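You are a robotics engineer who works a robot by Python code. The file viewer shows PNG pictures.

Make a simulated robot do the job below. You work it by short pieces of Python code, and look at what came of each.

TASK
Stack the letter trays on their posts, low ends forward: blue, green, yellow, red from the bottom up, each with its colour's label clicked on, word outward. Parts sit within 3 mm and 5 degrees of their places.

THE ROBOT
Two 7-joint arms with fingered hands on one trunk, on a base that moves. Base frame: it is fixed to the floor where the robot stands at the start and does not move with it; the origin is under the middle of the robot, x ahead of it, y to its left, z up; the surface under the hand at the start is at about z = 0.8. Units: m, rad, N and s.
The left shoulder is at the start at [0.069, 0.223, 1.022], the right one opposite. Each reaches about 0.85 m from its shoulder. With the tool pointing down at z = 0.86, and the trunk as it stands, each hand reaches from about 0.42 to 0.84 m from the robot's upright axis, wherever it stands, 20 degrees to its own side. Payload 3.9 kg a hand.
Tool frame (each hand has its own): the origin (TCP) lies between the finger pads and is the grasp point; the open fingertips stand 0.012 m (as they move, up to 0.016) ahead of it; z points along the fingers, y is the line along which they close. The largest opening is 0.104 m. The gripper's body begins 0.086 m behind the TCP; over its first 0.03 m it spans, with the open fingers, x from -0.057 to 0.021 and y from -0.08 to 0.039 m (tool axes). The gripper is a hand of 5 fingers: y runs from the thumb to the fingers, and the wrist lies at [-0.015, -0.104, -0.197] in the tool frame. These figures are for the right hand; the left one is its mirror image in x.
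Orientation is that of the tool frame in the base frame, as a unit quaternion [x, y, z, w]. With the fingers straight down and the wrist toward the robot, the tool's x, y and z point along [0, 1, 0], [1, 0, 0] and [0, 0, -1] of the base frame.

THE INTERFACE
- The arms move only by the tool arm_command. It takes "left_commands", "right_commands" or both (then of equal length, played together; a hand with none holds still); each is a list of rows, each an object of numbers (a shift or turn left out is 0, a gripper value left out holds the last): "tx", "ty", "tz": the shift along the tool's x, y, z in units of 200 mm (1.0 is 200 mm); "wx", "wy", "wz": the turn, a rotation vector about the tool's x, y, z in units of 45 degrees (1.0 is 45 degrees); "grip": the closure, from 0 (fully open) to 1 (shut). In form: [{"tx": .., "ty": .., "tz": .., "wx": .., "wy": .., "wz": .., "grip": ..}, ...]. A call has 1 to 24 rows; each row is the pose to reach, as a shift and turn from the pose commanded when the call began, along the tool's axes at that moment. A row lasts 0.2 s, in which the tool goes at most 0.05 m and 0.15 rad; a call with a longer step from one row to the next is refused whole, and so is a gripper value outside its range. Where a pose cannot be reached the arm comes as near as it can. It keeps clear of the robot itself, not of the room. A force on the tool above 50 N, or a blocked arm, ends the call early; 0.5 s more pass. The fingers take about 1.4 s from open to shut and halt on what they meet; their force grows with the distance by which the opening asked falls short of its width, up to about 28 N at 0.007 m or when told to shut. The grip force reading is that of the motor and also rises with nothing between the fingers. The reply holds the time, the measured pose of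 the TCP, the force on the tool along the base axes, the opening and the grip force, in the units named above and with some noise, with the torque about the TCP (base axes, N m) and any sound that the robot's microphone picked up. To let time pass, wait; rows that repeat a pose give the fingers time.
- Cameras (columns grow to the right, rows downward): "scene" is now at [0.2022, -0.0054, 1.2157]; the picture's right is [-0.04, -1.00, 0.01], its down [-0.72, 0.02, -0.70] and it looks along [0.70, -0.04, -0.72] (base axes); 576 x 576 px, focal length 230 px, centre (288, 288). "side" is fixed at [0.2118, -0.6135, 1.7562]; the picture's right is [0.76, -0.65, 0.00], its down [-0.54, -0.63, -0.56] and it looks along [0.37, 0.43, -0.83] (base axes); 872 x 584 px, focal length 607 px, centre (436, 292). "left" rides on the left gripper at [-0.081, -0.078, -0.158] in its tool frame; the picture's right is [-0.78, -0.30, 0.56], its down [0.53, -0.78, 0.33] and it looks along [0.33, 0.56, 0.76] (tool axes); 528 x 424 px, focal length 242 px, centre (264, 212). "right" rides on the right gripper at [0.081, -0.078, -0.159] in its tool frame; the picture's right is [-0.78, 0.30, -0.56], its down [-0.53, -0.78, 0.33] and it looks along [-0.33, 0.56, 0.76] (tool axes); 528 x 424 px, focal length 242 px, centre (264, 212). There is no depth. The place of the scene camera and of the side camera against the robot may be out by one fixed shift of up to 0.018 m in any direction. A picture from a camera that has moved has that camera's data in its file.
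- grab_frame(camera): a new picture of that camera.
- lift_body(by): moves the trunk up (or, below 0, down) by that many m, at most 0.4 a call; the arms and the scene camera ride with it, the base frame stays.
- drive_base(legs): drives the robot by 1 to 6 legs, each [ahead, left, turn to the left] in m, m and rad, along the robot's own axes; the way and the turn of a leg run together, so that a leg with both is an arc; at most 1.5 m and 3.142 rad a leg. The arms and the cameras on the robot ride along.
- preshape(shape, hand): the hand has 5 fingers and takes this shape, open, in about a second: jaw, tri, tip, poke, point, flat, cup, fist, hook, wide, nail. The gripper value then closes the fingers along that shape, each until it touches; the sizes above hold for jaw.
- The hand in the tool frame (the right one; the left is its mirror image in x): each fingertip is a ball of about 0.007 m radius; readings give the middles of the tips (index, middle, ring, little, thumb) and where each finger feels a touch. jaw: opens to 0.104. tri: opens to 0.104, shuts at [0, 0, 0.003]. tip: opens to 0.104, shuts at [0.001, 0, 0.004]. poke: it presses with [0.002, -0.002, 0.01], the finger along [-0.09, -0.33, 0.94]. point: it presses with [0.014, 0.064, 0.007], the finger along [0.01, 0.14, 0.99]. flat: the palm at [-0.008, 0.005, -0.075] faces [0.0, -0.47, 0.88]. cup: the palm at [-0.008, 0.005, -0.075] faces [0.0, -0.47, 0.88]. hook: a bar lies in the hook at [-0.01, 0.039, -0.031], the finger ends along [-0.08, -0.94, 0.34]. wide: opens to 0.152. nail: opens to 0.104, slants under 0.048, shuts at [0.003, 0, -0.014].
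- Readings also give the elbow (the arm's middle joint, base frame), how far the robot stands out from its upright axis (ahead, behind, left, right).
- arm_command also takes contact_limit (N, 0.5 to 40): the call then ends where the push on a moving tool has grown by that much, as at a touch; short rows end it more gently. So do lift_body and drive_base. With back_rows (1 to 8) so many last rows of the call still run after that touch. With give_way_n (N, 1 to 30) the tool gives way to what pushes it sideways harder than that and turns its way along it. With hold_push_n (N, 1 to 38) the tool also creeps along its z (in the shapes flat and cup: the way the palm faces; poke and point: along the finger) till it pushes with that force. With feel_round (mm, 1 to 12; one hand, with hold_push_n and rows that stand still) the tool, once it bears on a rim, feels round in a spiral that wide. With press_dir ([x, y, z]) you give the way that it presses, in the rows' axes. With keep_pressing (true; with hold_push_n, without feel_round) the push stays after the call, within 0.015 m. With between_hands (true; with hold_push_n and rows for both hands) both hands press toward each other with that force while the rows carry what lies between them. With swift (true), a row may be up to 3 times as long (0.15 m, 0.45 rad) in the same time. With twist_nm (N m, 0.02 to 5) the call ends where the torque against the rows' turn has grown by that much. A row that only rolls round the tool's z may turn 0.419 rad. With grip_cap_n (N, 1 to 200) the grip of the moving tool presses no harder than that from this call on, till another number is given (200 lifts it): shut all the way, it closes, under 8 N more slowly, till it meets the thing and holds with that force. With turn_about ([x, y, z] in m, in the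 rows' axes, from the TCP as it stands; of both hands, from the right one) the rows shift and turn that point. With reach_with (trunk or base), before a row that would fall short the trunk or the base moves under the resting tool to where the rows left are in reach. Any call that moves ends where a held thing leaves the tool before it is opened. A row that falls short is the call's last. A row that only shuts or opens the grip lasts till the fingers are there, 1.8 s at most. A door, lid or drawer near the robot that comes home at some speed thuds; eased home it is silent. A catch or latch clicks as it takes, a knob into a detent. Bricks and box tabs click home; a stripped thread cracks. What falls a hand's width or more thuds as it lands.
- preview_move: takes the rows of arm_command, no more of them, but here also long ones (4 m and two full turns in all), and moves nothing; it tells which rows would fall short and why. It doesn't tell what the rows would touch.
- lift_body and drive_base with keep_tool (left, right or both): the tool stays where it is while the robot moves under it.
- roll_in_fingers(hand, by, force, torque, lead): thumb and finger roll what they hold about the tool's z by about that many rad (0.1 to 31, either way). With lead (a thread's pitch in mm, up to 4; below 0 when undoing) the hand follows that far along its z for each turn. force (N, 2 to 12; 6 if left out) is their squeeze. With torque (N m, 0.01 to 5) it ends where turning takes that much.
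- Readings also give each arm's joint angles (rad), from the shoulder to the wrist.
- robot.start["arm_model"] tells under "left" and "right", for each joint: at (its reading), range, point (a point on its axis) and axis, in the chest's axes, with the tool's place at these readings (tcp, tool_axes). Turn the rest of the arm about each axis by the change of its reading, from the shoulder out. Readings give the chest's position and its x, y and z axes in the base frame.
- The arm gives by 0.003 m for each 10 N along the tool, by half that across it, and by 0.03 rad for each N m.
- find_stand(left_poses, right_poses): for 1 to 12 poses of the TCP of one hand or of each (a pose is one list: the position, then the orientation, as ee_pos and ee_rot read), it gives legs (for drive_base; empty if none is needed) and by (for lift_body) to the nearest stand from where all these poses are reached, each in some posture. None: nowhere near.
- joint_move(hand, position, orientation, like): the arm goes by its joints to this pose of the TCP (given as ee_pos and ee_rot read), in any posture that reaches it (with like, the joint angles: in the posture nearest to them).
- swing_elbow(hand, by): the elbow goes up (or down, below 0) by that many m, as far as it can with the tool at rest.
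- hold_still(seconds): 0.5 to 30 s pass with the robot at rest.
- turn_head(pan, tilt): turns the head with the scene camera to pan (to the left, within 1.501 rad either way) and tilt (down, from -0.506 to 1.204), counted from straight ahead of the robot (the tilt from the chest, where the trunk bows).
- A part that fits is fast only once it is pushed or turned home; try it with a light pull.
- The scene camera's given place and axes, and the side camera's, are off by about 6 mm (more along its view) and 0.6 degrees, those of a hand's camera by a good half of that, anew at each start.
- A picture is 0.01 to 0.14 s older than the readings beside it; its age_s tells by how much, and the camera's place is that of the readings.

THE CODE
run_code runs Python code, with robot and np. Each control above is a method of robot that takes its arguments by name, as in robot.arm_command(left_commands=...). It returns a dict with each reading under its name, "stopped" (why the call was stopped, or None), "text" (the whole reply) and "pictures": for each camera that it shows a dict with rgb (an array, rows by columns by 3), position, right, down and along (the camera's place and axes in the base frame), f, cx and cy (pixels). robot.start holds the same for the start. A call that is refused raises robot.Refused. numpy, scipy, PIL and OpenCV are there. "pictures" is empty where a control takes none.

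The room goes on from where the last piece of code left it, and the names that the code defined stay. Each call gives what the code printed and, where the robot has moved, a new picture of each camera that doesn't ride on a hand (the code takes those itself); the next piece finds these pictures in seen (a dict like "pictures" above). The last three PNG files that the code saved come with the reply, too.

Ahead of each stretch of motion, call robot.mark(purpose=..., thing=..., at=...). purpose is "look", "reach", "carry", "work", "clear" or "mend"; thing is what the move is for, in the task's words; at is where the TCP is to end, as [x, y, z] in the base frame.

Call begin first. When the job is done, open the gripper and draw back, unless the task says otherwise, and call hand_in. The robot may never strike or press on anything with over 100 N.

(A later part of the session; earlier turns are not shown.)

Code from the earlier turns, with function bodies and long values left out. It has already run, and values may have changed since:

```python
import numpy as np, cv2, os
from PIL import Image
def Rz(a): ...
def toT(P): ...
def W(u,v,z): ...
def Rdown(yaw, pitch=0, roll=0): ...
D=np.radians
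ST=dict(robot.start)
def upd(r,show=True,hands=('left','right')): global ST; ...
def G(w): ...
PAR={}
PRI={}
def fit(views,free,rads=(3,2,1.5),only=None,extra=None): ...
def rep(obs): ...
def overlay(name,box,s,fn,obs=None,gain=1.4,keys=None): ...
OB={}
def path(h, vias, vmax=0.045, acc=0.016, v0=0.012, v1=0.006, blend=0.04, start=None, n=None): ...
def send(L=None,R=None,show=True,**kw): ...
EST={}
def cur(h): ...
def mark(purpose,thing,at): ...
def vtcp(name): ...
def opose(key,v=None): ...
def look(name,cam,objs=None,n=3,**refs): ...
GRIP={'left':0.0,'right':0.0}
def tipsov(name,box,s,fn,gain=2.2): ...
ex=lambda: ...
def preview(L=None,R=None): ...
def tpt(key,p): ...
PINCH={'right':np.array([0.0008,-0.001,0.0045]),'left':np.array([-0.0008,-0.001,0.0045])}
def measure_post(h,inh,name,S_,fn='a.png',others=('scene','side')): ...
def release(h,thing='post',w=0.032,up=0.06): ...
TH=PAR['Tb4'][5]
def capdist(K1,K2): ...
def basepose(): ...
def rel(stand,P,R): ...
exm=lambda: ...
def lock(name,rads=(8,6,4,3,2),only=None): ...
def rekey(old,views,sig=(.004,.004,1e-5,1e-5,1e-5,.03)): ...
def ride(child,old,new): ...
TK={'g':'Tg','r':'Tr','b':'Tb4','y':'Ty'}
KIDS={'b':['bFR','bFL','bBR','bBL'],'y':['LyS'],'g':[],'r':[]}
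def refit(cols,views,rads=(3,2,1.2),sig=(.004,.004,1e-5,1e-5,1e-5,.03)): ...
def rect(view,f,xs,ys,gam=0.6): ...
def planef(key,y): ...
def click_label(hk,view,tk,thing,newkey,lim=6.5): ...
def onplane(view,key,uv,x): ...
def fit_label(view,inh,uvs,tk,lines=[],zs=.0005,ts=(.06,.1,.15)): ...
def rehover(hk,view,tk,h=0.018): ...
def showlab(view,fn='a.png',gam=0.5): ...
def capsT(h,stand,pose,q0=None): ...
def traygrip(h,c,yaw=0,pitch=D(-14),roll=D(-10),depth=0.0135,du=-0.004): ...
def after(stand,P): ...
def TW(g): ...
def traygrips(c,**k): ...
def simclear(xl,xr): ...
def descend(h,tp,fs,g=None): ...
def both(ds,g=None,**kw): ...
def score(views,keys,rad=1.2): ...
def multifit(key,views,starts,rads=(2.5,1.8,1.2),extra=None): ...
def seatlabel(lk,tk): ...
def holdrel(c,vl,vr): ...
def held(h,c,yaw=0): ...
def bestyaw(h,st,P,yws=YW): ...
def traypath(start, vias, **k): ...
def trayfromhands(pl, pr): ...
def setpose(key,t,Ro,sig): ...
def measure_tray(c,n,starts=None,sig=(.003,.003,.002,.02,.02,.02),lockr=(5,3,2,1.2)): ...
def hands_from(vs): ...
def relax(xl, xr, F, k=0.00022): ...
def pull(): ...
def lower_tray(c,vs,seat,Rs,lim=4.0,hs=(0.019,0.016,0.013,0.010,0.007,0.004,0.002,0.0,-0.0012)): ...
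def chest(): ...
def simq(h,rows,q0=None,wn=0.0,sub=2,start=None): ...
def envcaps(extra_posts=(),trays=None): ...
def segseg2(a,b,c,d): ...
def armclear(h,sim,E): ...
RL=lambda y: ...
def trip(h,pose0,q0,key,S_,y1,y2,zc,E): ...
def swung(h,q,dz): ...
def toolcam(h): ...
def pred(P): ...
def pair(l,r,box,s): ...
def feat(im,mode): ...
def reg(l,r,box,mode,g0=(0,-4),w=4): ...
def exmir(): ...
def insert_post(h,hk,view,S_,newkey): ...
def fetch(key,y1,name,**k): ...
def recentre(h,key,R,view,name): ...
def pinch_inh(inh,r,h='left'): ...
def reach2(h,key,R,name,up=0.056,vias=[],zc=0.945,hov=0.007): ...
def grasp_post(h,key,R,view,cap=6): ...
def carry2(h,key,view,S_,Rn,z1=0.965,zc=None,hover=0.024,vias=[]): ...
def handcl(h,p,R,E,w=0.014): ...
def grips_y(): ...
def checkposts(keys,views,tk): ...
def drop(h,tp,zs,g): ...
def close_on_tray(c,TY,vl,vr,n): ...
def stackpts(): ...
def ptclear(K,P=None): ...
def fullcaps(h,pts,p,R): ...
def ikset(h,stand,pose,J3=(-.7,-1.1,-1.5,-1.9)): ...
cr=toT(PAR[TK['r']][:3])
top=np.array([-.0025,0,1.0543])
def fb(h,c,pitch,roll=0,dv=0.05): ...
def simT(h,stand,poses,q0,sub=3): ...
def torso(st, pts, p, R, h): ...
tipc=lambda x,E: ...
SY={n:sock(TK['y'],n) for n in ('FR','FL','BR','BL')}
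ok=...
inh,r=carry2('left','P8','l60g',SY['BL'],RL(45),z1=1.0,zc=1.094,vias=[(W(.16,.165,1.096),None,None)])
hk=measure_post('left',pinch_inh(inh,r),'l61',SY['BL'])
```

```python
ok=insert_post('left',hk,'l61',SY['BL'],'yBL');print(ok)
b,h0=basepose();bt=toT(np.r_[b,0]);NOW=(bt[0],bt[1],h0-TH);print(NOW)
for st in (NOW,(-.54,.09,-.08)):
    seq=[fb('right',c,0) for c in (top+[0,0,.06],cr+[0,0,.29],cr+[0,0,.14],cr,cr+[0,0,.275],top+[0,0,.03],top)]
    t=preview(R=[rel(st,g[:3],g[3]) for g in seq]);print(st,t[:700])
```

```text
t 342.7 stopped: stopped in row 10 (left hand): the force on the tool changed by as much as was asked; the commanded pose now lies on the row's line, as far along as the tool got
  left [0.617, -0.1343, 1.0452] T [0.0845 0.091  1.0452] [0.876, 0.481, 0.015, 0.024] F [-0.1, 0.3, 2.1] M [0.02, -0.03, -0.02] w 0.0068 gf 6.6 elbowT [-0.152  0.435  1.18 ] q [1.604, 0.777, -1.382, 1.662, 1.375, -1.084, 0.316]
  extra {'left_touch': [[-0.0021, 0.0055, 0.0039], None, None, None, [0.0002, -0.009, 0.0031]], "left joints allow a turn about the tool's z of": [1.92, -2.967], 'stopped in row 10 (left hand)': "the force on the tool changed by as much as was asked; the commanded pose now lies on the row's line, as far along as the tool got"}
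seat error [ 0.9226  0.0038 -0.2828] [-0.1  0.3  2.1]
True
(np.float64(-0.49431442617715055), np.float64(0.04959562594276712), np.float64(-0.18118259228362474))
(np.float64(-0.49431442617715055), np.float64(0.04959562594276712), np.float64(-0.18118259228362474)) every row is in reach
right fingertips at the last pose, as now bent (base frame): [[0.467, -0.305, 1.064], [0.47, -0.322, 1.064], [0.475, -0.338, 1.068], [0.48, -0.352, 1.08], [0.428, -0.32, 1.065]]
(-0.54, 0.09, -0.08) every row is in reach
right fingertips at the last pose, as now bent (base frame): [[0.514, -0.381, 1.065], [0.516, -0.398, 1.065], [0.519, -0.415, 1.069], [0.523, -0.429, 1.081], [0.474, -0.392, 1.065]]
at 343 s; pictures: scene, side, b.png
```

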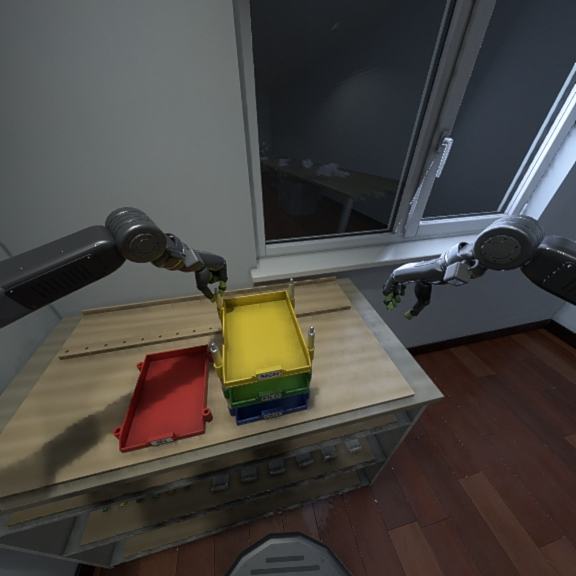

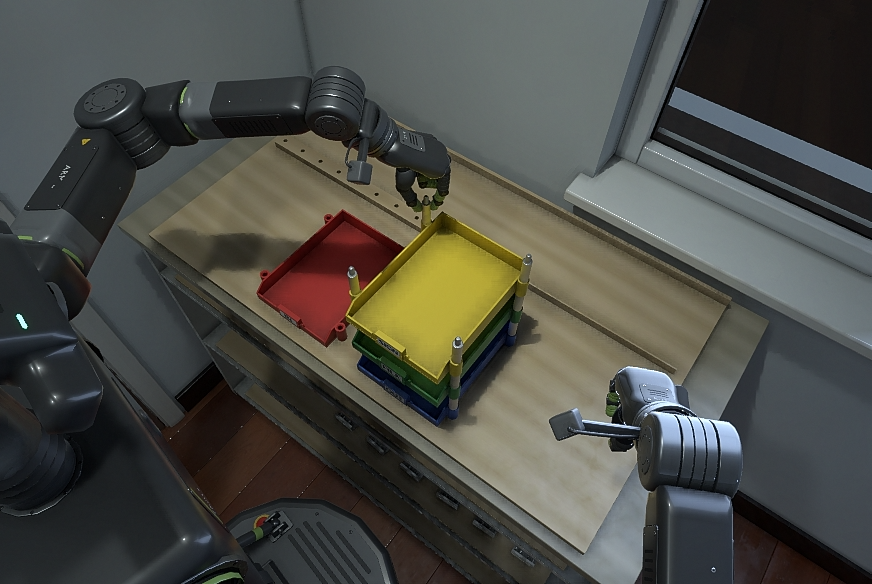

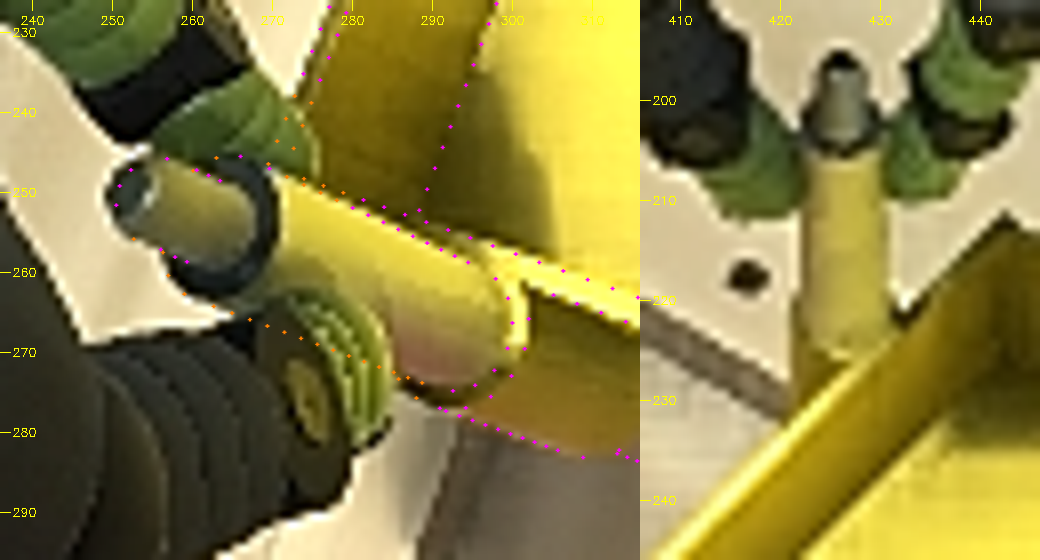

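```python
KIDS['y'].append('yBL');release('left');pl,Rl=cur('left')
mark('reach','red tray',tpt(TK['r'],[-.1166,-.05,.0145]))
r=upd(robot.preshape(shape='tri',hand='right'),False);EST.clear();GRIP['right']=0.0;print(r['right_fingertips'])
def grips_r():
    k=TK['r'];Rk=Rz(PAR[k][5]);Rr=Rk@Rdown(0,D(8));Rl=Rk@Rdown(0,D(3))
    return {'right':(tpt(k,[-.1167,-.0515,.0110])-Rr@[0,-.001,.0035],Rr),'left':(tpt(k,[.1167,.045,.0195])-Rl@[0,-.002,.0035],Rl)}
TR=grips_r();pl,Rl=cur('left');pr,Rr=cur('right')
xl=path('left',[(pl+[0,0,0.056],Rl,None),(W(.112,.22,1.07),None,None),(np.r_[TR['left'][0][:2],0.98],TR['left'][1],None),(TR['left'][0]+[0,0,0.07],None,None)],v0=0.008,blend=0.035)
xr=path('right',[(W(-.125,-.17,1.11),TR['right'][1],0.027),(np.r_[TR['right'][0][:2],1.108],None,None),(TR['right'][0]+[0,0,0.06],None,None)],v0=0.008,blend=0.045)
n=max(len(xl),len(xr));print(len(xl),len(xr));xl+=[xl[-1]]*(n-len(xl));xr+=[xr[-1]]*(n-len(xr))
sl_,sr_=simq('left',xl),simq('right',xr)
def toTs(a): return toT(a[2]),toT(a[3]),Rz(-TH)@a[4]
KL=[fullcaps('left',*toTs(a)) for a in sl_];KR=[fullcaps('right',*toTs(a)) for a in sr_]
print('stack R',np.array([ptclear(k).min() for k in KR]).round(3));print('stack L',np.array([ptclear(k).min() for k in KL]).round(3))
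print('arms',np.round([capdist(a[:3]+a[-6:],b_[:3]+b_[-6:]) for a,b_ in zip(KL,KR)],3));print('margin',np.round([a[1] for a in sr_],2),sr_[-1][0].round(2),toT(sr_[-1][2][3]),ptclear(KR[-1])[-6:])
print(np.array([toT(a[0]) for a in xr]).T.round(3))
print(preview(L=[a[:2] for a in xl[-24:]],R=[a[:2] for a in xr[-24:]])[:200])
```

```text
[[0.0092, 0.0582, 0.0029], [-0.0085, 0.0573, 0.0039], [-0.0254, -0.008, -0.0509], [-0.036, -0.0077, -0.0597], [-0.0004, -0.0586, 0.0021]]
13 20
stack R [0.179 0.163 0.138 0.109 0.08  0.051 0.035 0.04  0.063 0.053 0.033 0.038 0.054 0.045 0.037 0.034 0.034 0.034 0.034 0.034]
stack L [0.002 0.009 0.02  0.034 0.067 0.1   0.128 0.14  0.125 0.116 0.11  0.106 0.105 0.105 0.105 0.105 0.105 0.105 0.105 0.105]
arms [0.346 0.332 0.321 0.31  0.301 0.294 0.271 0.245 0.221 0.199 0.176 0.151 0.122 0.097 0.091 0.096 0.105 0.113 0.119 0.124]
margin [0.65 0.55 0.44 0.31 0.2  0.17 0.19 0.24 0.28 0.26 0.25 0.25 0.19 0.13 0.13 0.11 0.1  0.09 0.08 0.08] [ 1.57 -0.32 -1.89  1.68  0.75 -1.54  1.97] [-0.1924 -0.1079  1.1615] [0.0903 0.0753 0.096  0.0827 0.1818 0.1227]
[[-0.064 -0.072 -0.085 -0.101 -0.117 -0.124 -0.124 -0.123 -0.122 -0.121 -0.121 -0.12  -0.119 -0.119 -0.119 -0.119 -0.119 -0.119 -0.119 -0.119]
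 [-0.3   -0.282 -0.256 -0.222 -0.183 -0.14  -0.095 -0.051 -0.006  0.039  0.084  0.129  0.172  0.19   0.19   0.19   0.19   0.19   0.19   0.19 ]
 [ 1.046  1.055  1.068  1.085  1.101  1.109  1.11   1.109  1.109  1.109  1.109  1.108  1.102  1.063  1.018  0.976  0.943  0.917  0.899  0.889]]
every row is in reach
left fingertips at the last pose, as now bent (base frame): [[0.629, 0.067, 0.905], [0.598, 0.069, 0.955], [0.591, 0.084, 0.962], [0.587, 0.095, 0.969], [0.583, 0.057, 0.903]]
ri
at 345 s; pictures: scene, side
```

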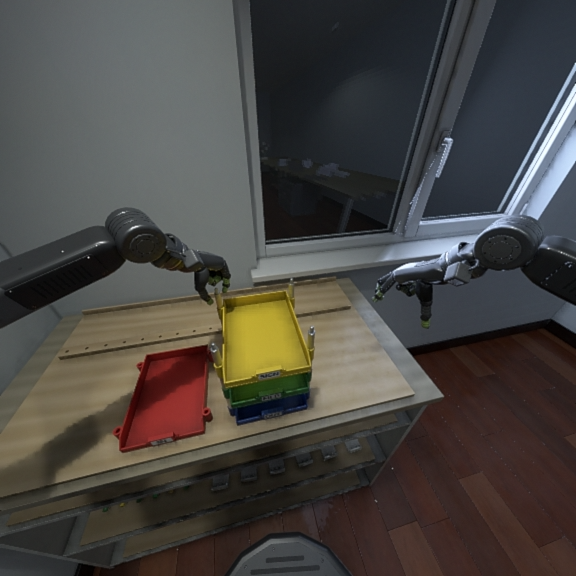

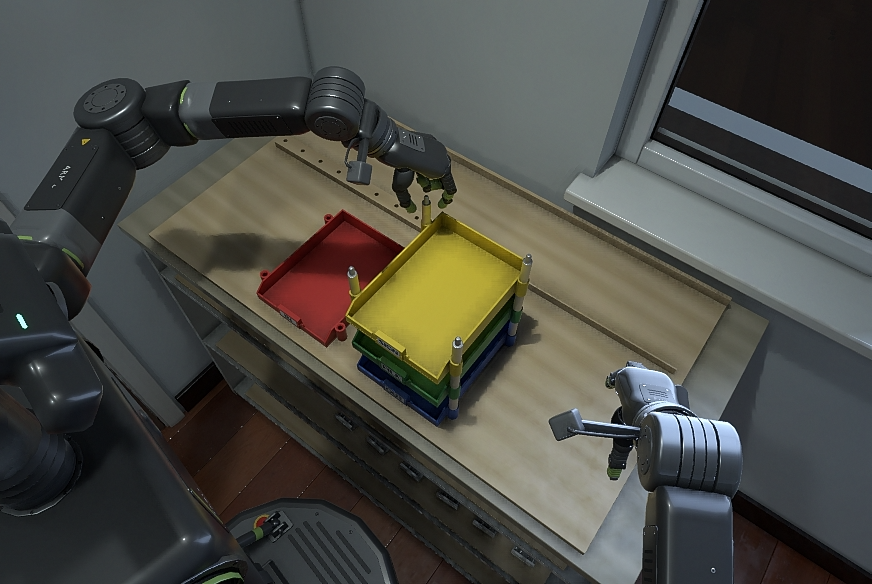

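```python
def grips_r():
    k=TK['r'];Rk=Rz(PAR[k][5]);Rr=Rk@Rdown(0,D(8));Rl=Rk@Rdown(0,D(3))
    return {'right':(tpt(k,[-.1167,-.053,.0110])-Rr@[0,-.001,.0035],Rr),'left':(tpt(k,[.1167,.046,.0195])-Rl@[0,-.002,.0035],Rl)}
TR=grips_r()
xl=path('left',[(pl+[0,0,0.056],Rl,None),(W(.112,.22,1.07),None,None),(np.r_[TR['left'][0][:2],0.98],TR['left'][1],None),(TR['left'][0]+[0,0,0.06],None,None)],v0=0.008,blend=0.035,n=17)
xr=path('right',[(W(-.125,-.17,1.11),TR['right'][1],0.027),(np.r_[TR['right'][0][:2],1.11],None,None),(TR['right'][0]+[0,0,0.06],None,None)],v0=0.008,blend=0.05,vmax=0.04)
print(len(xl),len(xr));r=send(L=xl,R=xr)
r=upd(robot.preshape(shape='jaw',hand='left'),False);EST.clear();GRIP['left']=0.0
look('l62','left',n=3);look('r62','right',n=3);look('side62','side',n=3);look('scene62','scene',n=3)
for v in ('l62','r62','scene62'): obs=lock(v,(4,2,1.2));rep(obs)
checkposts(['yFR','yBR','yFL','yBL'],['l62','side62','scene62','r62'],TK['y'])
for v,h in (('r62','right'),('l62','left')): print(h,'off',(Rz(-TH)@(vtcp(v)[0]-TR[h][0])*1000).round(1),'read',(Rz(-TH)@(cur(h)[0]-TR[h][0])*1000).round(1))
Image.fromarray(np.hstack([overlay('l62',(100,0,528,424),2,None),overlay('r62',(0,0,428,424),2,None)])).save('a.png')
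```

```text
17 22
t 351.0 stopped: None
  left [0.6058, 0.0637, 0.898] T [0.1162 0.2868 0.898 ] [0.626, 0.779, 0.02, 0.016] F [0.2, 0.3, -0.1] M [0.0, -0.01, 0.0] w 0.0323 gf 0.1 elbowT [-0.212  0.507  1.139] q [1.372, 1.068, -1.532, 1.716, 0.829, -1.004, 1.058]
  right [0.397, -0.0841, 0.8886] T [-0.1195  0.1875  0.8886] [0.628, 0.775, 0.053, 0.044] F [0.2, 0.6, -0.2] M [-0.03, -0.02, 0.0] w 0.0263 gf 0.0 elbowT [-0.202 -0.131  1.076] q [1.29, -0.248, -1.698, 1.709, 0.487, -1.73, 1.74]
  extra {"left joints allow a turn about the tool's z of": [2.269, -2.618], "right joints allow a turn about the tool's z of": [0.349, -2.793]}
l62 270 med|r| 0.10; 
r62 871 med|r| 0.28; 
scene62 535 med|r| 0.31; 
yFR base-socket [-0.  -0.2  1.3] top-socket [-0.4 -0.1 59.3] sd z 0.6 66
yBR base-socket [ 0.1 -0.1 -0.3] top-socket [ 1.3  0.6 57.7] sd z 0.2 78
yFL base-socket [ 0.4  0.6 -0.1] top-socket [ 0.2  0.6 57.9] sd z 0.2 80
yBL base-socket [ 0.1 -0.2  0.5] top-socket [-0.1 -0.3 58.5] sd z 0.1 103
right off [-0.3 -0.5 59.5] read [ 0.7 -1.5 58.9]
left off [ 0.4  2.4 60.2] read [-0.2  0.5 60.6]
at 352 s; pictures: scene, side, a.png
```

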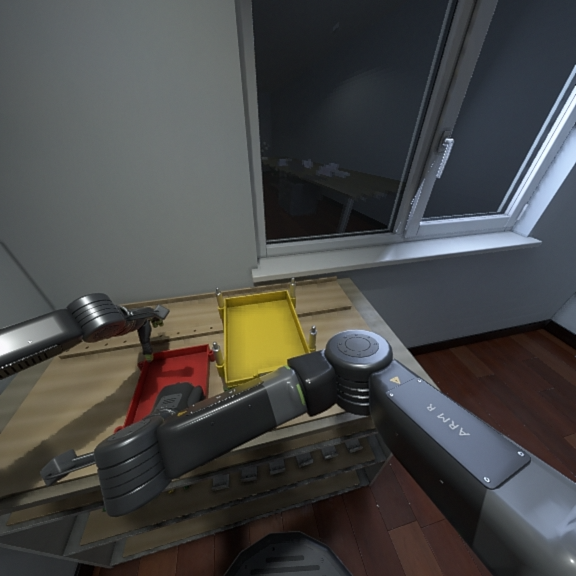

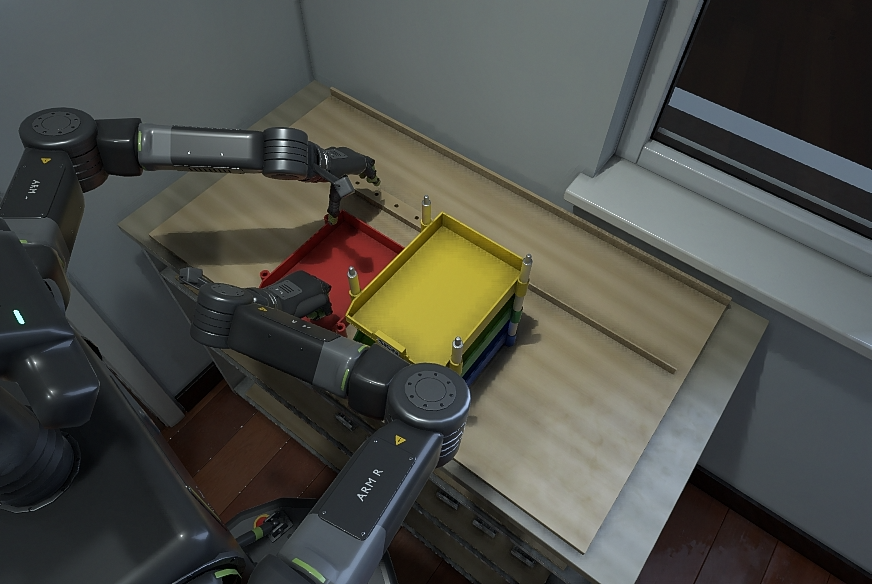

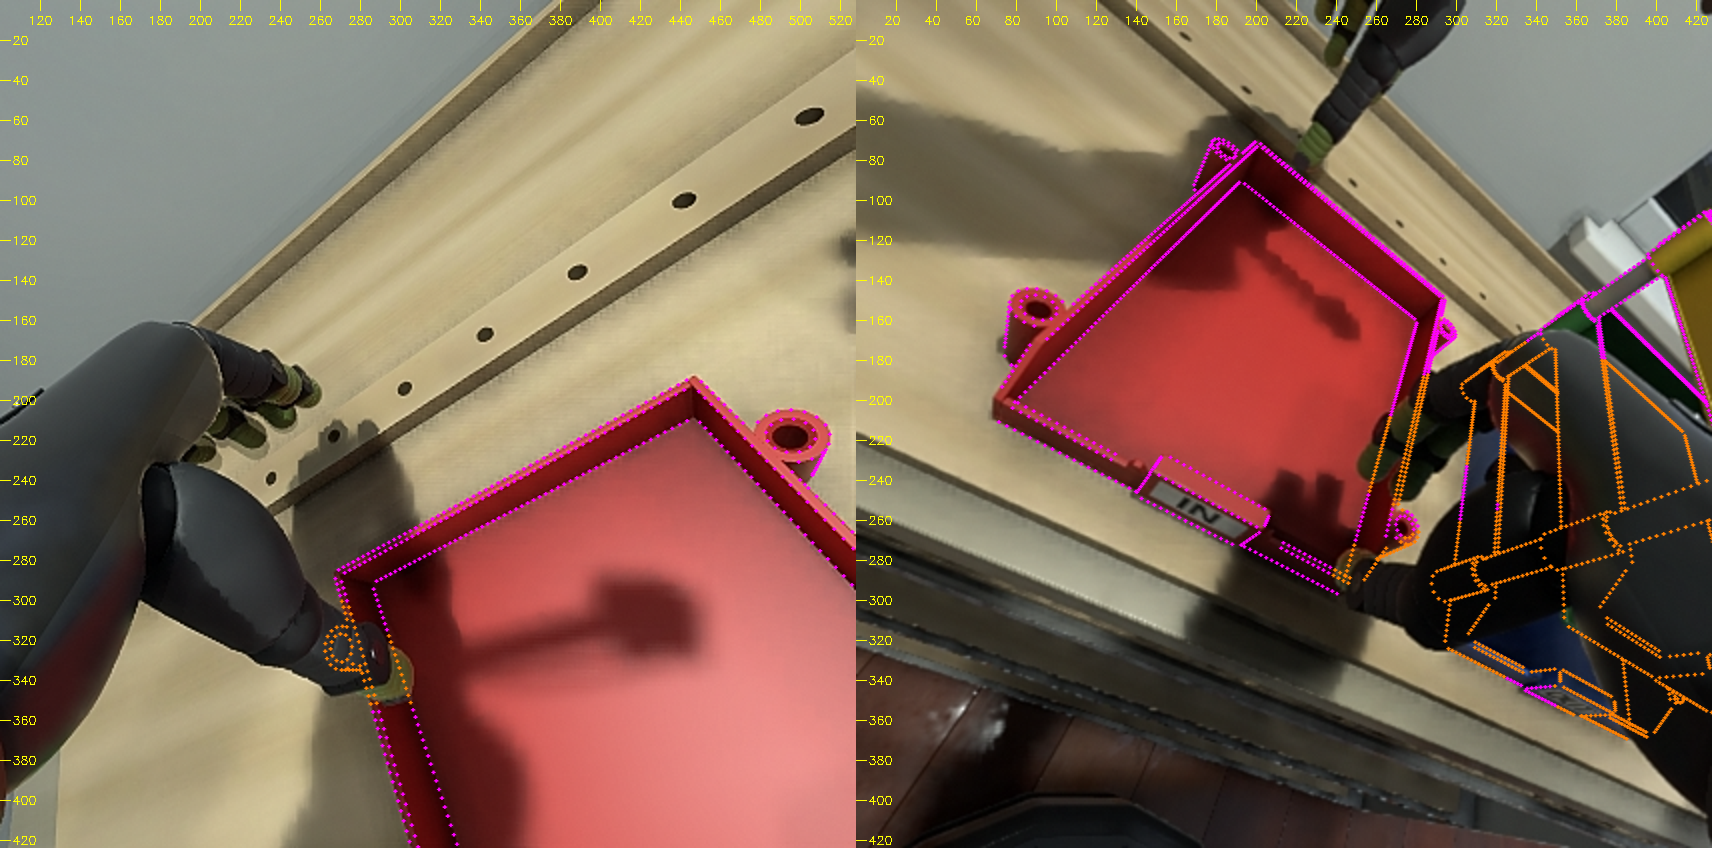

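```python
EST['left']=vtcp('l62');EST['right']=vtcp('r62');fr=np.array([.95,.86,.72,.54,.34,.16,.04,0])
xl=drop('left',TR['left'],0.006+0.054*fr,G(0.027));xr=drop('right',TR['right'],0.006+0.0535*fr,None)
for dz in (0,-0.04):
    sr_=simq('right',xr+[(TR['right'][0],TR['right'][1],None)],q0=swung('right',ST['right_joint angles'],dz));print(dz,ptclear(fullcaps('right',*toTs(sr_[-1])))[-6:].round(3),sr_[-1][0].round(2),toT(sr_[-1][2][3]))
pv=preview(L=[a[:2] for a in xl],R=[a[:2] for a in xr]);print(pv[:25]);assert pv.startswith('every')
r=send(L=xl,R=xr)
look('r63','right',n=3);look('l63','left',n=3)
for v,h in (('r63','right'),('l63','left')): obs=lock(v,(4,2,1.2));rep(obs);print(h,'off',(Rz(-TH)@(vtcp(v)[0]-TR[h][0])*1000).round(1),'read',(Rz(-TH)@(cur(h)[0]-TR[h][0])*1000).round(1))
a=tipsov('l63',(190,170,380,330),5,None,gain=1.5);b=tipsov('r63',(150,170,340,330),5,None,gain=1.8);Image.fromarray(np.hstack([a,b])).save('a.png');print(r['right_fingertips'])
```

```text
0 [0.065 0.05  0.063 0.076 0.176 0.116] [ 1.2  -0.24 -1.81  1.62  0.4  -1.62  1.78] [-0.2134 -0.1243  1.051 ]
-0.04 [0.068 0.053 0.07  0.076 0.176 0.116] [ 1.07 -0.22 -1.71  1.62  0.27 -1.67  1.65] [-0.2309 -0.1287  1.0148]
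every row is in reach
lef
t 354.2 stopped: None
  left [0.6072, 0.0606, 0.8439] T [0.1169 0.2834 0.8439] [0.626, 0.779, 0.02, 0.016] F [0.4, -0.2, 0.2] M [-0.01, -0.01, 0.0] w 0.0281 gf 0.0 elbowT [-0.209  0.5    1.119] q [1.271, 1.025, -1.557, 1.655, 0.723, -0.916, 1.133]
  right [0.3989, -0.0832, 0.8351] T [-0.1175  0.188   0.8351] [0.624, 0.778, 0.054, 0.043] F [-0.6, -0.2, 0.2] M [0.05, 0.02, -0.03] w 0.0263 gf 0.2 elbowT [-0.244 -0.13   0.999] q [0.998, -0.216, -1.635, 1.625, 0.19, -1.695, 1.555]
  extra {"left joints allow a turn about the tool's z of": [0.524, -2.443], "right joints allow a turn about the tool's z of": [0.349, -2.793]}
r63 893 med|r| 0.21; 
right off [0.4 1.5 5.9] read [ 1.1 -0.3  6.3]
l63 301 med|r| 0.10; 
left off [ 0.3 -1.8  7.2] read [ 0.5 -3.   6.6]
[[0.0093, 0.0203, 0.0045], [-0.0091, 0.0205, 0.0037], [-0.0248, -0.0069, -0.0553], [-0.0352, -0.0086, -0.0606], [-0.0007, -0.0212, 0.0025]]
at 354 s; pictures: scene, side, a.png
```

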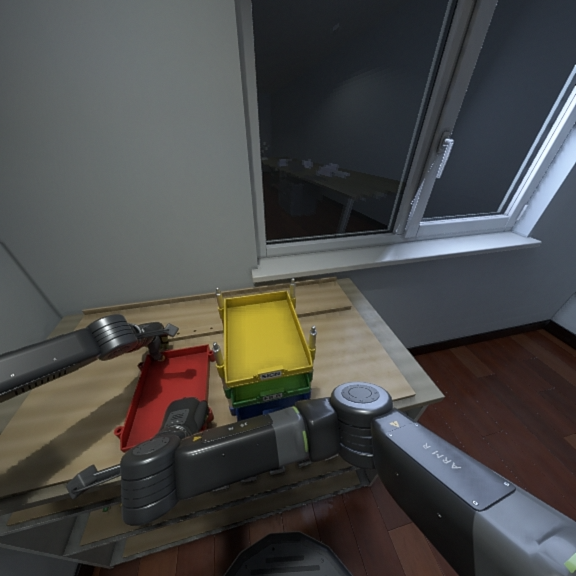

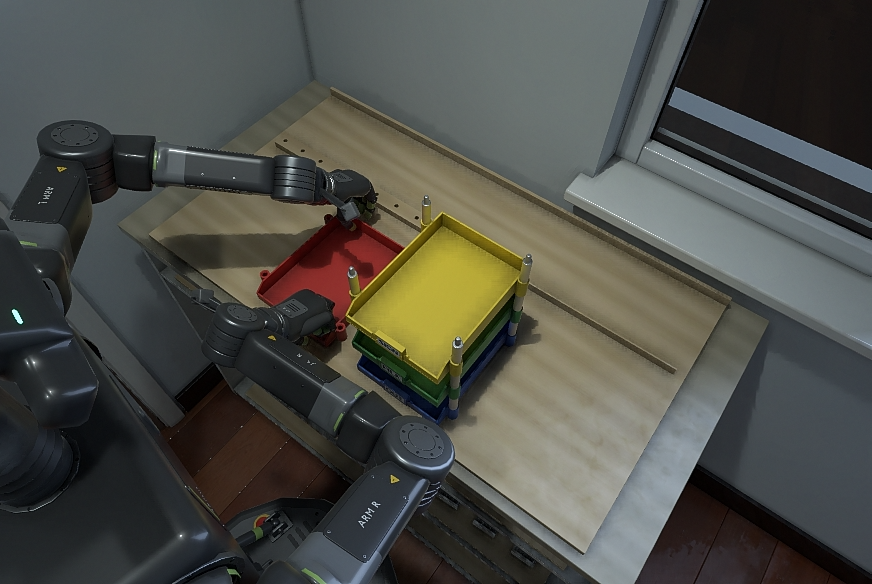

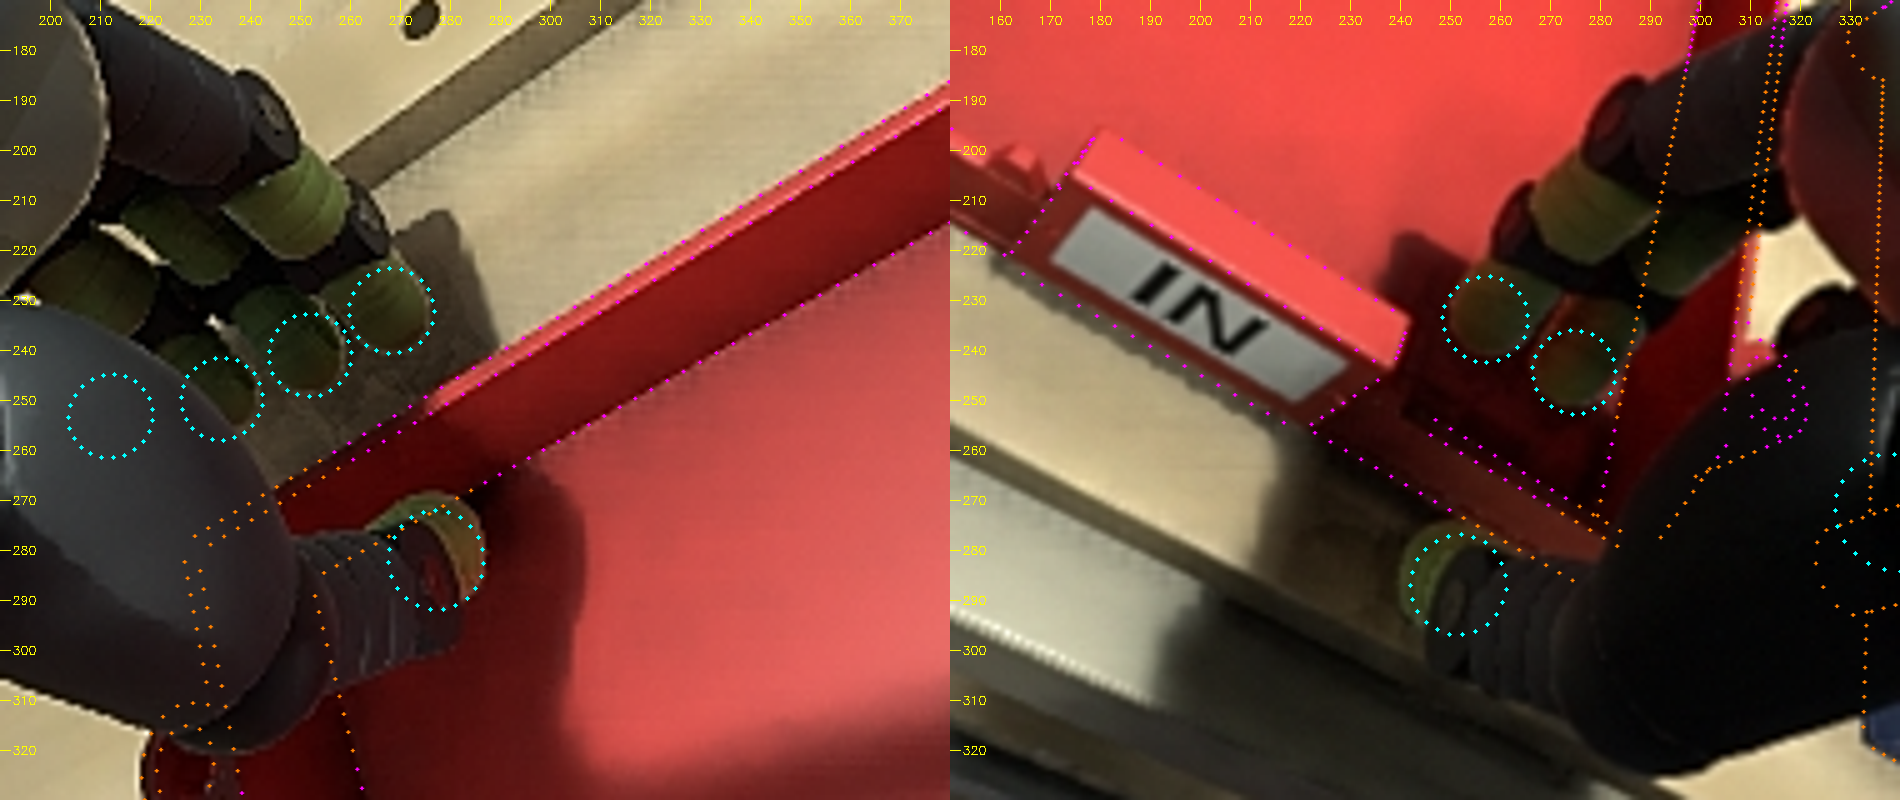

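```python
EST['left']=vtcp('l63');EST['right']=vtcp('r63');X={}
for h in ('left','right'):
    p,R=cur(h);pg=TR[h][0].copy();pg[:2]=p[:2]+(pg[:2]-p[:2])*0.6;X[h]=[(np.r_[pg[:2],pg[2]+f*(p[2]-pg[2])],R,None) for f in (0.35,0)]
send(L=X['left'],R=X['right'])
r=both([(0,0,0)],1.0,grip_cap_n=10);print(r['left_fingertips'],r['right_fingertips'])
n='64';c='r';vs=['l'+n,'r'+n,'side'+n,'scene'+n]
for v,cam in zip(vs,('left','right','side','scene')): look(v,cam,n=3)
lk='LrS';static=[k for k in OB if k not in (TK[c],lk)]
for v,v0 in (('l64','l63'),('r64','r63')): PAR['v_'+v]=PRI['v_'+v][0]+0.6*(PAR['v_'+v0]-PRI['v_'+v0][0])
for v in (vs[1],vs[3]): lock(v,(3,2,1.2),only=static)
TK[c]=k=rekey(TK[c],vs,(.004,.004,.0005,.004,.004,.03));eu,ev=Rz(TH)[:,0],Rz(TH)[:,1]
multifit(k,vs,[np.r_[eu*a,0,0,b] for a in (-0.002,0,0.002) for b in (-0.01,0.01)]);seatlabel(lk,k)
obs,sd=fit(vs,[k,'v_'+vs[0],'v_'+vs[1],'v_'+vs[3]],(1.5,1.2),only=static+[k]);rep(obs);seatlabel(lk,k);print('moved',(PAR[k]-PRI[k][0])*1000)
HR=holdrel('r',vs[0],vs[1]);print(HR['left'][0],HR['right'][0])
for h,v in (('left',vs[0]),('right',vs[1])): print(h,[None if t is None else (HR[h][0]+HR[h][1]@t).round(4).tolist() for t in r[h+'_touch']])
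a=tipsov('l64',(190,170,380,330),5,None,gain=1.5);b=tipsov('r64',(150,170,340,330),5,None,gain=1.8);Image.fromarray(np.hstack([a,b])).save('a.png')
```

```text
t 355.1 stopped: None
  left [0.6048, 0.0622, 0.8366] T [0.1149 0.2855 0.8366] [0.626, 0.779, 0.02, 0.016] F [1.0, 0.0, 0.0] M [-0.02, 0.0, 0.0] w 0.0287 gf 0.0 elbowT [-0.208  0.498  1.117] q [1.255, 1.021, -1.559, 1.644, 0.707, -0.901, 1.143]
  right [0.398, -0.0828, 0.827] T [-0.1183  0.1885  0.827 ] [0.625, 0.778, 0.054, 0.044] F [-0.2, -1.2, -0.6] M [-0.01, 0.03, 0.03] w 0.0263 gf 0.1 elbowT [-0.253 -0.13   0.981] q [0.942, -0.209, -1.609, 1.618, 0.133, -1.689, 1.513]
  extra {"left joints allow a turn about the tool's z of": [0.524, -2.443], "right joints allow a turn about the tool's z of": [0.175, -2.793]}
t 357.2 stopped: None
  left [0.6052, 0.0624, 0.8367] T [0.1154 0.2856 0.8367] [0.628, 0.778, 0.021, 0.016] F [1.8, 0.8, 0.5] M [0.05, 0.03, -0.1] w 0.0001 gf 10.0 elbowT [-0.208  0.498  1.117] q [1.255, 1.021, -1.559, 1.642, 0.709, -0.899, 1.138]
  right [0.3978, -0.0833, 0.8289] T [-0.1186  0.1881  0.8289] [0.624, 0.778, 0.054, 0.043] F [-1.1, -1.1, 0.0] M [0.01, -0.02, 0.04] w 0.0026 gf 9.6 elbowT [-0.253 -0.13   0.981] q [0.941, -0.209, -1.611, 1.618, 0.133, -1.689, 1.515]
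  extra {'left_mean force': [0.24, 0.23, 0.2], 'left_touch': [[-0.0059, -0.0009, 0.0037], [0.0111, -0.0009, 0.0027], [0.0268, -0.0007, 0.0002], [0.0398, -0.0006, -0.0096], [0.0002, -0.0037, 0.0029]], 'right_mean force': [-0.43, -0.41, 0.16], 'right_touch': [[0.008, 0.0007, 0.0036], [-0.0097, 0.0007, 0.0019], None, None, [0.0, -0.0023, 0.0026]], "left joints allow a turn about the tool's z of": [0.524, -2.443], "right joints allow a turn about the tool's z of": [0.175, -2.793]}
[[-0.0055, 0.004, 0.004], [0.0116, 0.0051, 0.0027], [0.0263, 0.0047, 0.0008], [0.0426, 0.0032, -0.0125], [0.0003, -0.0094, 0.0029]] [[0.008, 0.006, 0.0036], [-0.0086, 0.0059, 0.0036], [-0.0251, -0.0072, -0.0621], [-0.0361, -0.0068, -0.0688], [0.0001, -0.0067, 0.0021]]
scores [563, 747, 798, 798, 798, 791]
l64 308 med|r| 0.11; r64 863 med|r| 0.26; side64 1268 med|r| 0.15; scene64 900 med|r| 0.29; 
moved [ 0.213  -0.7132  0.5457  1.5779  2.9921  5.2147]
[0.1184 0.0454 0.0224] [-0.1169 -0.0513  0.0132]
left [[0.1176, 0.0395, 0.0187], [0.1177, 0.0565, 0.0197], [0.1179, 0.0722, 0.0222], [0.1175, 0.0852, 0.032], [0.1148, 0.0456, 0.0193]]
right [[-0.1157, -0.0433, 0.0097], [-0.116, -0.061, 0.0114], None, None, [-0.1189, -0.0513, 0.0103]]
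at 357 s; pictures: scene, side, a.png
```

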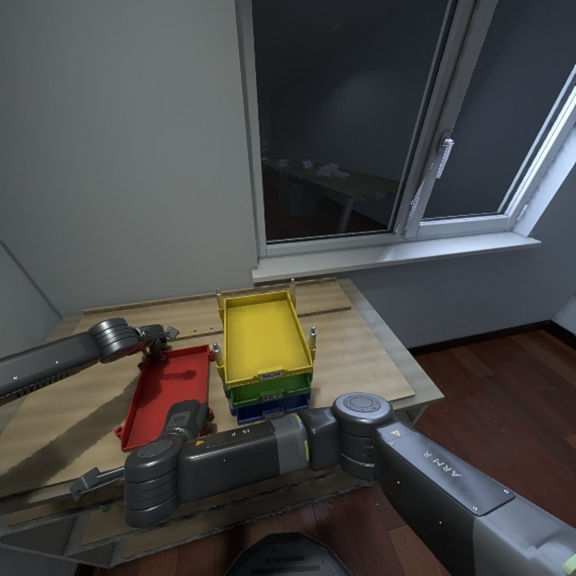

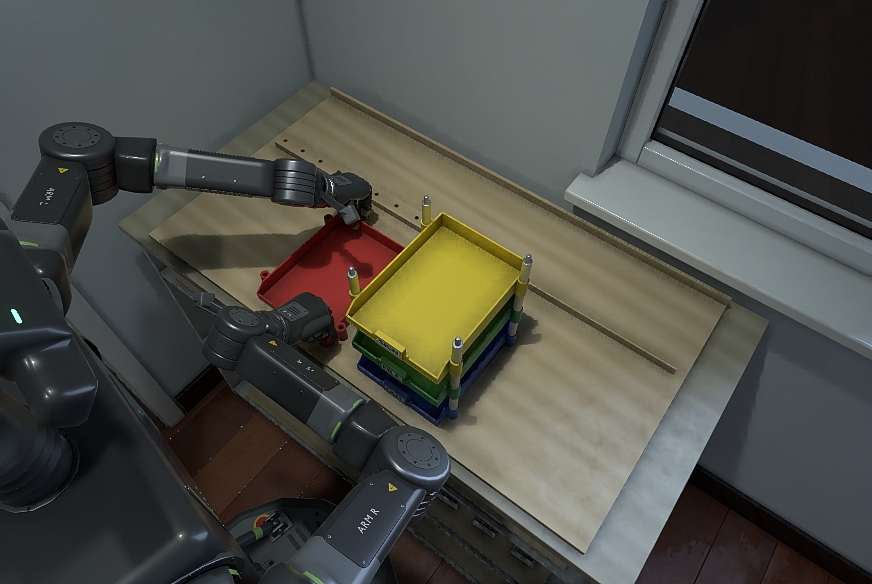

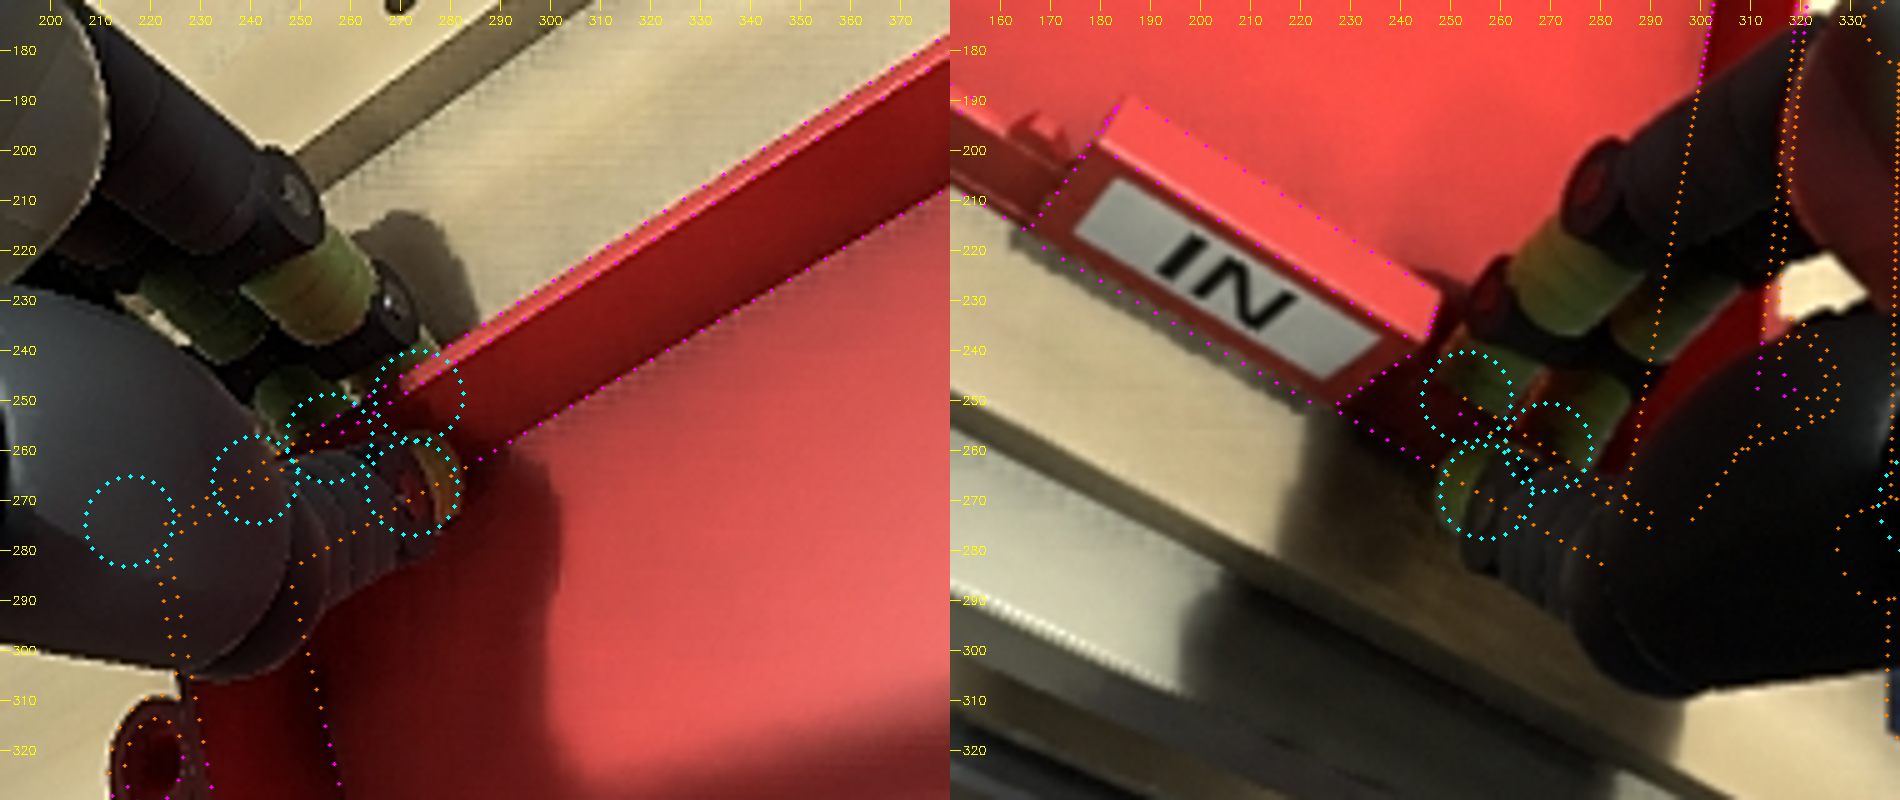

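```python
hands_from(vs);t,R,_=opose(TK['r']);Ry_=Rz(PAR[TK['y']][5]);seat=PAR[TK['y']][:3]+[0,0,0.0800];print(toT(seat))
xl,xr,xt=traypath((t,R),[(np.r_[t[:2],1.097],Ry_),(np.r_[seat[:2],1.094],Ry_),(seat+[0,0,0.0215],Ry_)],vmax=0.03,v0=0.003,v1=0.003,acc=0.01,blend=0.04)
print(len(xl),preview(L=[a[:2] for a in xl],R=[a[:2] for a in xr])[:900]);print(np.array([toT(a[0]) for a in xt]).T.round(3))
sl_,sr_=simq('left',xl),simq('right',xr)
print('mR',np.round([a[1] for a in sr_],2));print('mL',np.round([a[1] for a in sl_],2));print(np.array([a[0] for a in sr_]).round(2)[::2]);print(np.array([toT(a[2][3]) for a in sr_]).round(2)[::2])
print('stack R',np.array([ptclear(fullcaps('right',*toTs(a))[-6:]).min() for a in sr_]).round(3))
```

```text
[-0.0032 -0.0001  1.0542]
22 every row is in reach
left fingertips at the last pose, as now bent (base frame): [[0.661, -0.178, 1.094], [0.659, -0.162, 1.095], [0.655, -0.146, 1.097], [0.649, -0.131, 1.11], [0.647, -0.175, 1.095]]
right fingertips at the last pose, as now bent (base frame): [[0.452, -0.308, 1.088], [0.455, -0.324, 1.088], [0.437, -0.344, 1.151], [0.438, -0.355, 1.157], [0.441, -0.318, 1.087]]
[[-0.002 -0.002 -0.002 -0.002 -0.002 -0.002 -0.002 -0.002 -0.002 -0.002 -0.002 -0.002 -0.002 -0.003 -0.003 -0.003 -0.003 -0.003 -0.003 -0.003 -0.003 -0.003]
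 [ 0.24   0.24   0.24   0.24   0.24   0.24   0.24   0.24   0.24   0.24   0.236  0.212  0.183  0.153  0.124  0.094  0.065  0.04   0.02   0.006 -0.    -0.   ]
 [ 0.821  0.833  0.85   0.874  0.902  0.932  0.961  0.991  1.021  1.05   1.079  1.096  1.096  1.096  1.096  1.095  1.095  1.095  1.093  1.089  1.081  1.076]]
mR [0.19 0.19 0.18 0.17 0.14 0.09 0.04 0.01 0.02 0.   0.   0.   0.01 0.   0.   0.01 0.02 0.03 0.05 0.07 0.09 0.09]
mL [0.87 0.86 0.83 0.81 0.79 0.77 0.77 0.77 0.74 0.68 0.63 0.58 0.55 0.53 0.52 0.5  0.49 0.48 0.48 0.48 0.49 0.49]
[[ 0.95 -0.21 -1.6   1.62  0.14 -1.7   1.51]
 [ 0.99 -0.22 -1.55  1.67  0.18 -1.76  1.48]
 [ 1.05 -0.25 -1.46  1.72  0.24 -1.86  1.44]
 [ 1.14 -0.3  -1.35  1.75  0.3  -1.97  1.39]
 [ 1.39 -0.31 -1.32  1.75  0.57 -1.99  1.5 ]
 [ 1.57 -0.31 -1.25  1.72  0.74 -2.    1.52]
 [ 1.64 -0.15 -1.23  1.87  0.87 -2.    1.55]
 [ 1.61  0.03 -1.2   2.04  0.91 -2.    1.53]
 [ 1.58  0.21 -1.15  2.16  0.94 -1.99  1.47]
 [ 1.55  0.36 -1.1   2.24  0.97 -1.96  1.41]
 [ 1.51  0.44 -1.1   2.29  0.95 -1.92  1.38]]
[[-0.25 -0.13  0.99]
 [-0.24 -0.13  1.  ]
 [-0.23 -0.12  1.02]
 [-0.22 -0.11  1.04]
 [-0.2  -0.11  1.12]
 [-0.19 -0.11  1.17]
 [-0.19 -0.16  1.2 ]
 [-0.19 -0.22  1.19]
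 [-0.2  -0.28  1.18]
 [-0.22 -0.32  1.17]
 [-0.24 -0.34  1.16]]
stack R [0.069 0.066 0.062 0.057 0.052 0.049 0.048 0.051 0.054 0.064 0.084 0.1   0.111 0.122 0.138 0.157 0.177 0.182 0.176 0.17  0.163 0.159]
at 357 s; pictures: scene, side
```

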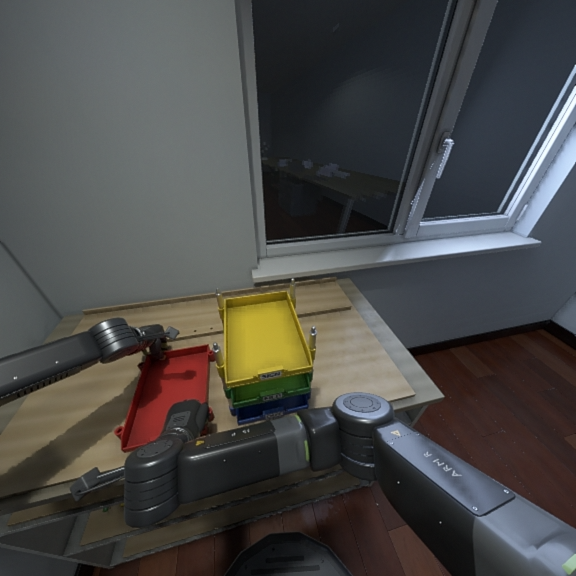

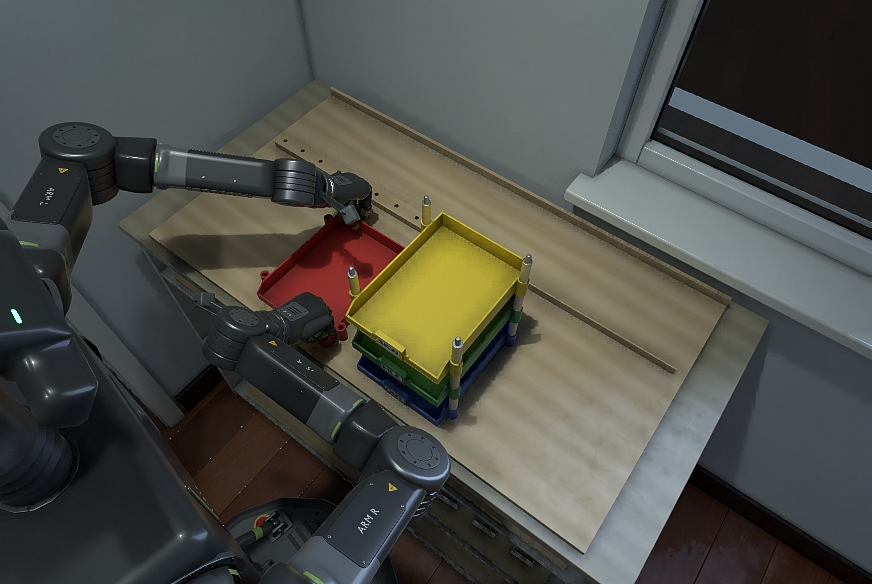

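```python
hands_from(vs);mark('carry','red tray',seat+Ry_@HR['right'][0])
xl,xr,xt=traypath((t,R),[(np.r_[t[:2],1.06],Ry_),(np.r_[(t-0.018*ev)[:2],1.094],Ry_)],vmax=0.025,v0=0.003,v1=0.006,acc=0.009,blend=0.025)
print(len(xl));r=send(L=xl,R=xr)
k,vs=measure_tray('r','65',lockr=(4,2,1.2),starts=[np.r_[eu*a,0,0,b] for a in (-0.0015,0,0.0015) for b in (-0.012,0.012)]+[np.r_[0,0,0,eu[:2]*a,0] for a in (-.025,0,.025)])
for h,v in (('left',vs[0]),('right',vs[1])): a_,B_=holdrel('r',vs[0],vs[1])[h];print(h,[None if q is None else (a_+B_@q).round(4).tolist() for q in r[h+'_touch']])
Image.fromarray(np.hstack([overlay(vs[0],(100,0,528,424),2,None),overlay(vs[1],(0,0,428,424),2,None)])).save('a.png')
```

```text
15
t 360.7 stopped: None
  left [0.609, 0.0465, 1.1173] T [0.1156 0.2693 1.1173] [0.63, 0.776, 0.021, 0.019] F [-1.4, -1.0, -1.2] M [0.01, 0.01, -0.04] w 0.0001 gf 10.2 elbowT [-0.199  0.492  1.21 ] q [1.759, 1.002, -1.365, 1.684, 1.168, -1.422, 0.834]
  right [0.3993, -0.1002, 1.1063] T [-0.1208  0.1713  1.1063] [0.628, 0.775, 0.053, 0.044] F [0.9, 1.6, -1.6] M [0.02, -0.01, -0.03] w 0.0024 gf 9.6 elbowT [-0.196 -0.141  1.257] q [1.848, -0.213, -1.381, 1.763, 1.049, -1.819, 1.7]
  extra {'left_touch': [[-0.006, -0.0015, 0.0047], [0.0114, -0.0016, 0.0033], [0.027, -0.001, 0.0], None, [0.0003, -0.0039, 0.003]], 'right_touch': [[0.0091, 0.0026, 0.0031], [-0.008, 0.0018, 0.0029], None, None, [-0.0004, -0.0008, 0.0035]], "left joints allow a turn about the tool's z of": [2.094, -2.269], "right joints allow a turn about the tool's z of": [0.524, -2.967]}
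scores [471, 588, 540, 591, 421, 628, 586, 587, 582]
l65 276 med|r| 0.38; r65 810 med|r| 0.20; side65 673 med|r| 0.14; scene65 346 med|r| 0.26; 
tray T [-0.0032  0.2235  1.0955] yaw 0.0045116452240805405 up [-0.0055  0.0087  0.9999] vs hands [ 0.3  0.4  0.4 -7.4 -7.1 10.8] sd [0.1 0.1 0.1 0.7 0.8 0.6]
left [[0.1179, 0.0391, 0.017], [0.118, 0.0565, 0.0185], [0.1186, 0.072, 0.0219], None, [0.1155, 0.0454, 0.0186]]
right [[-0.1145, -0.0427, 0.0103], [-0.1156, -0.0598, 0.0102], None, None, [-0.118, -0.0522, 0.0093]]
at 361 s; pictures: scene, side, a.png
```

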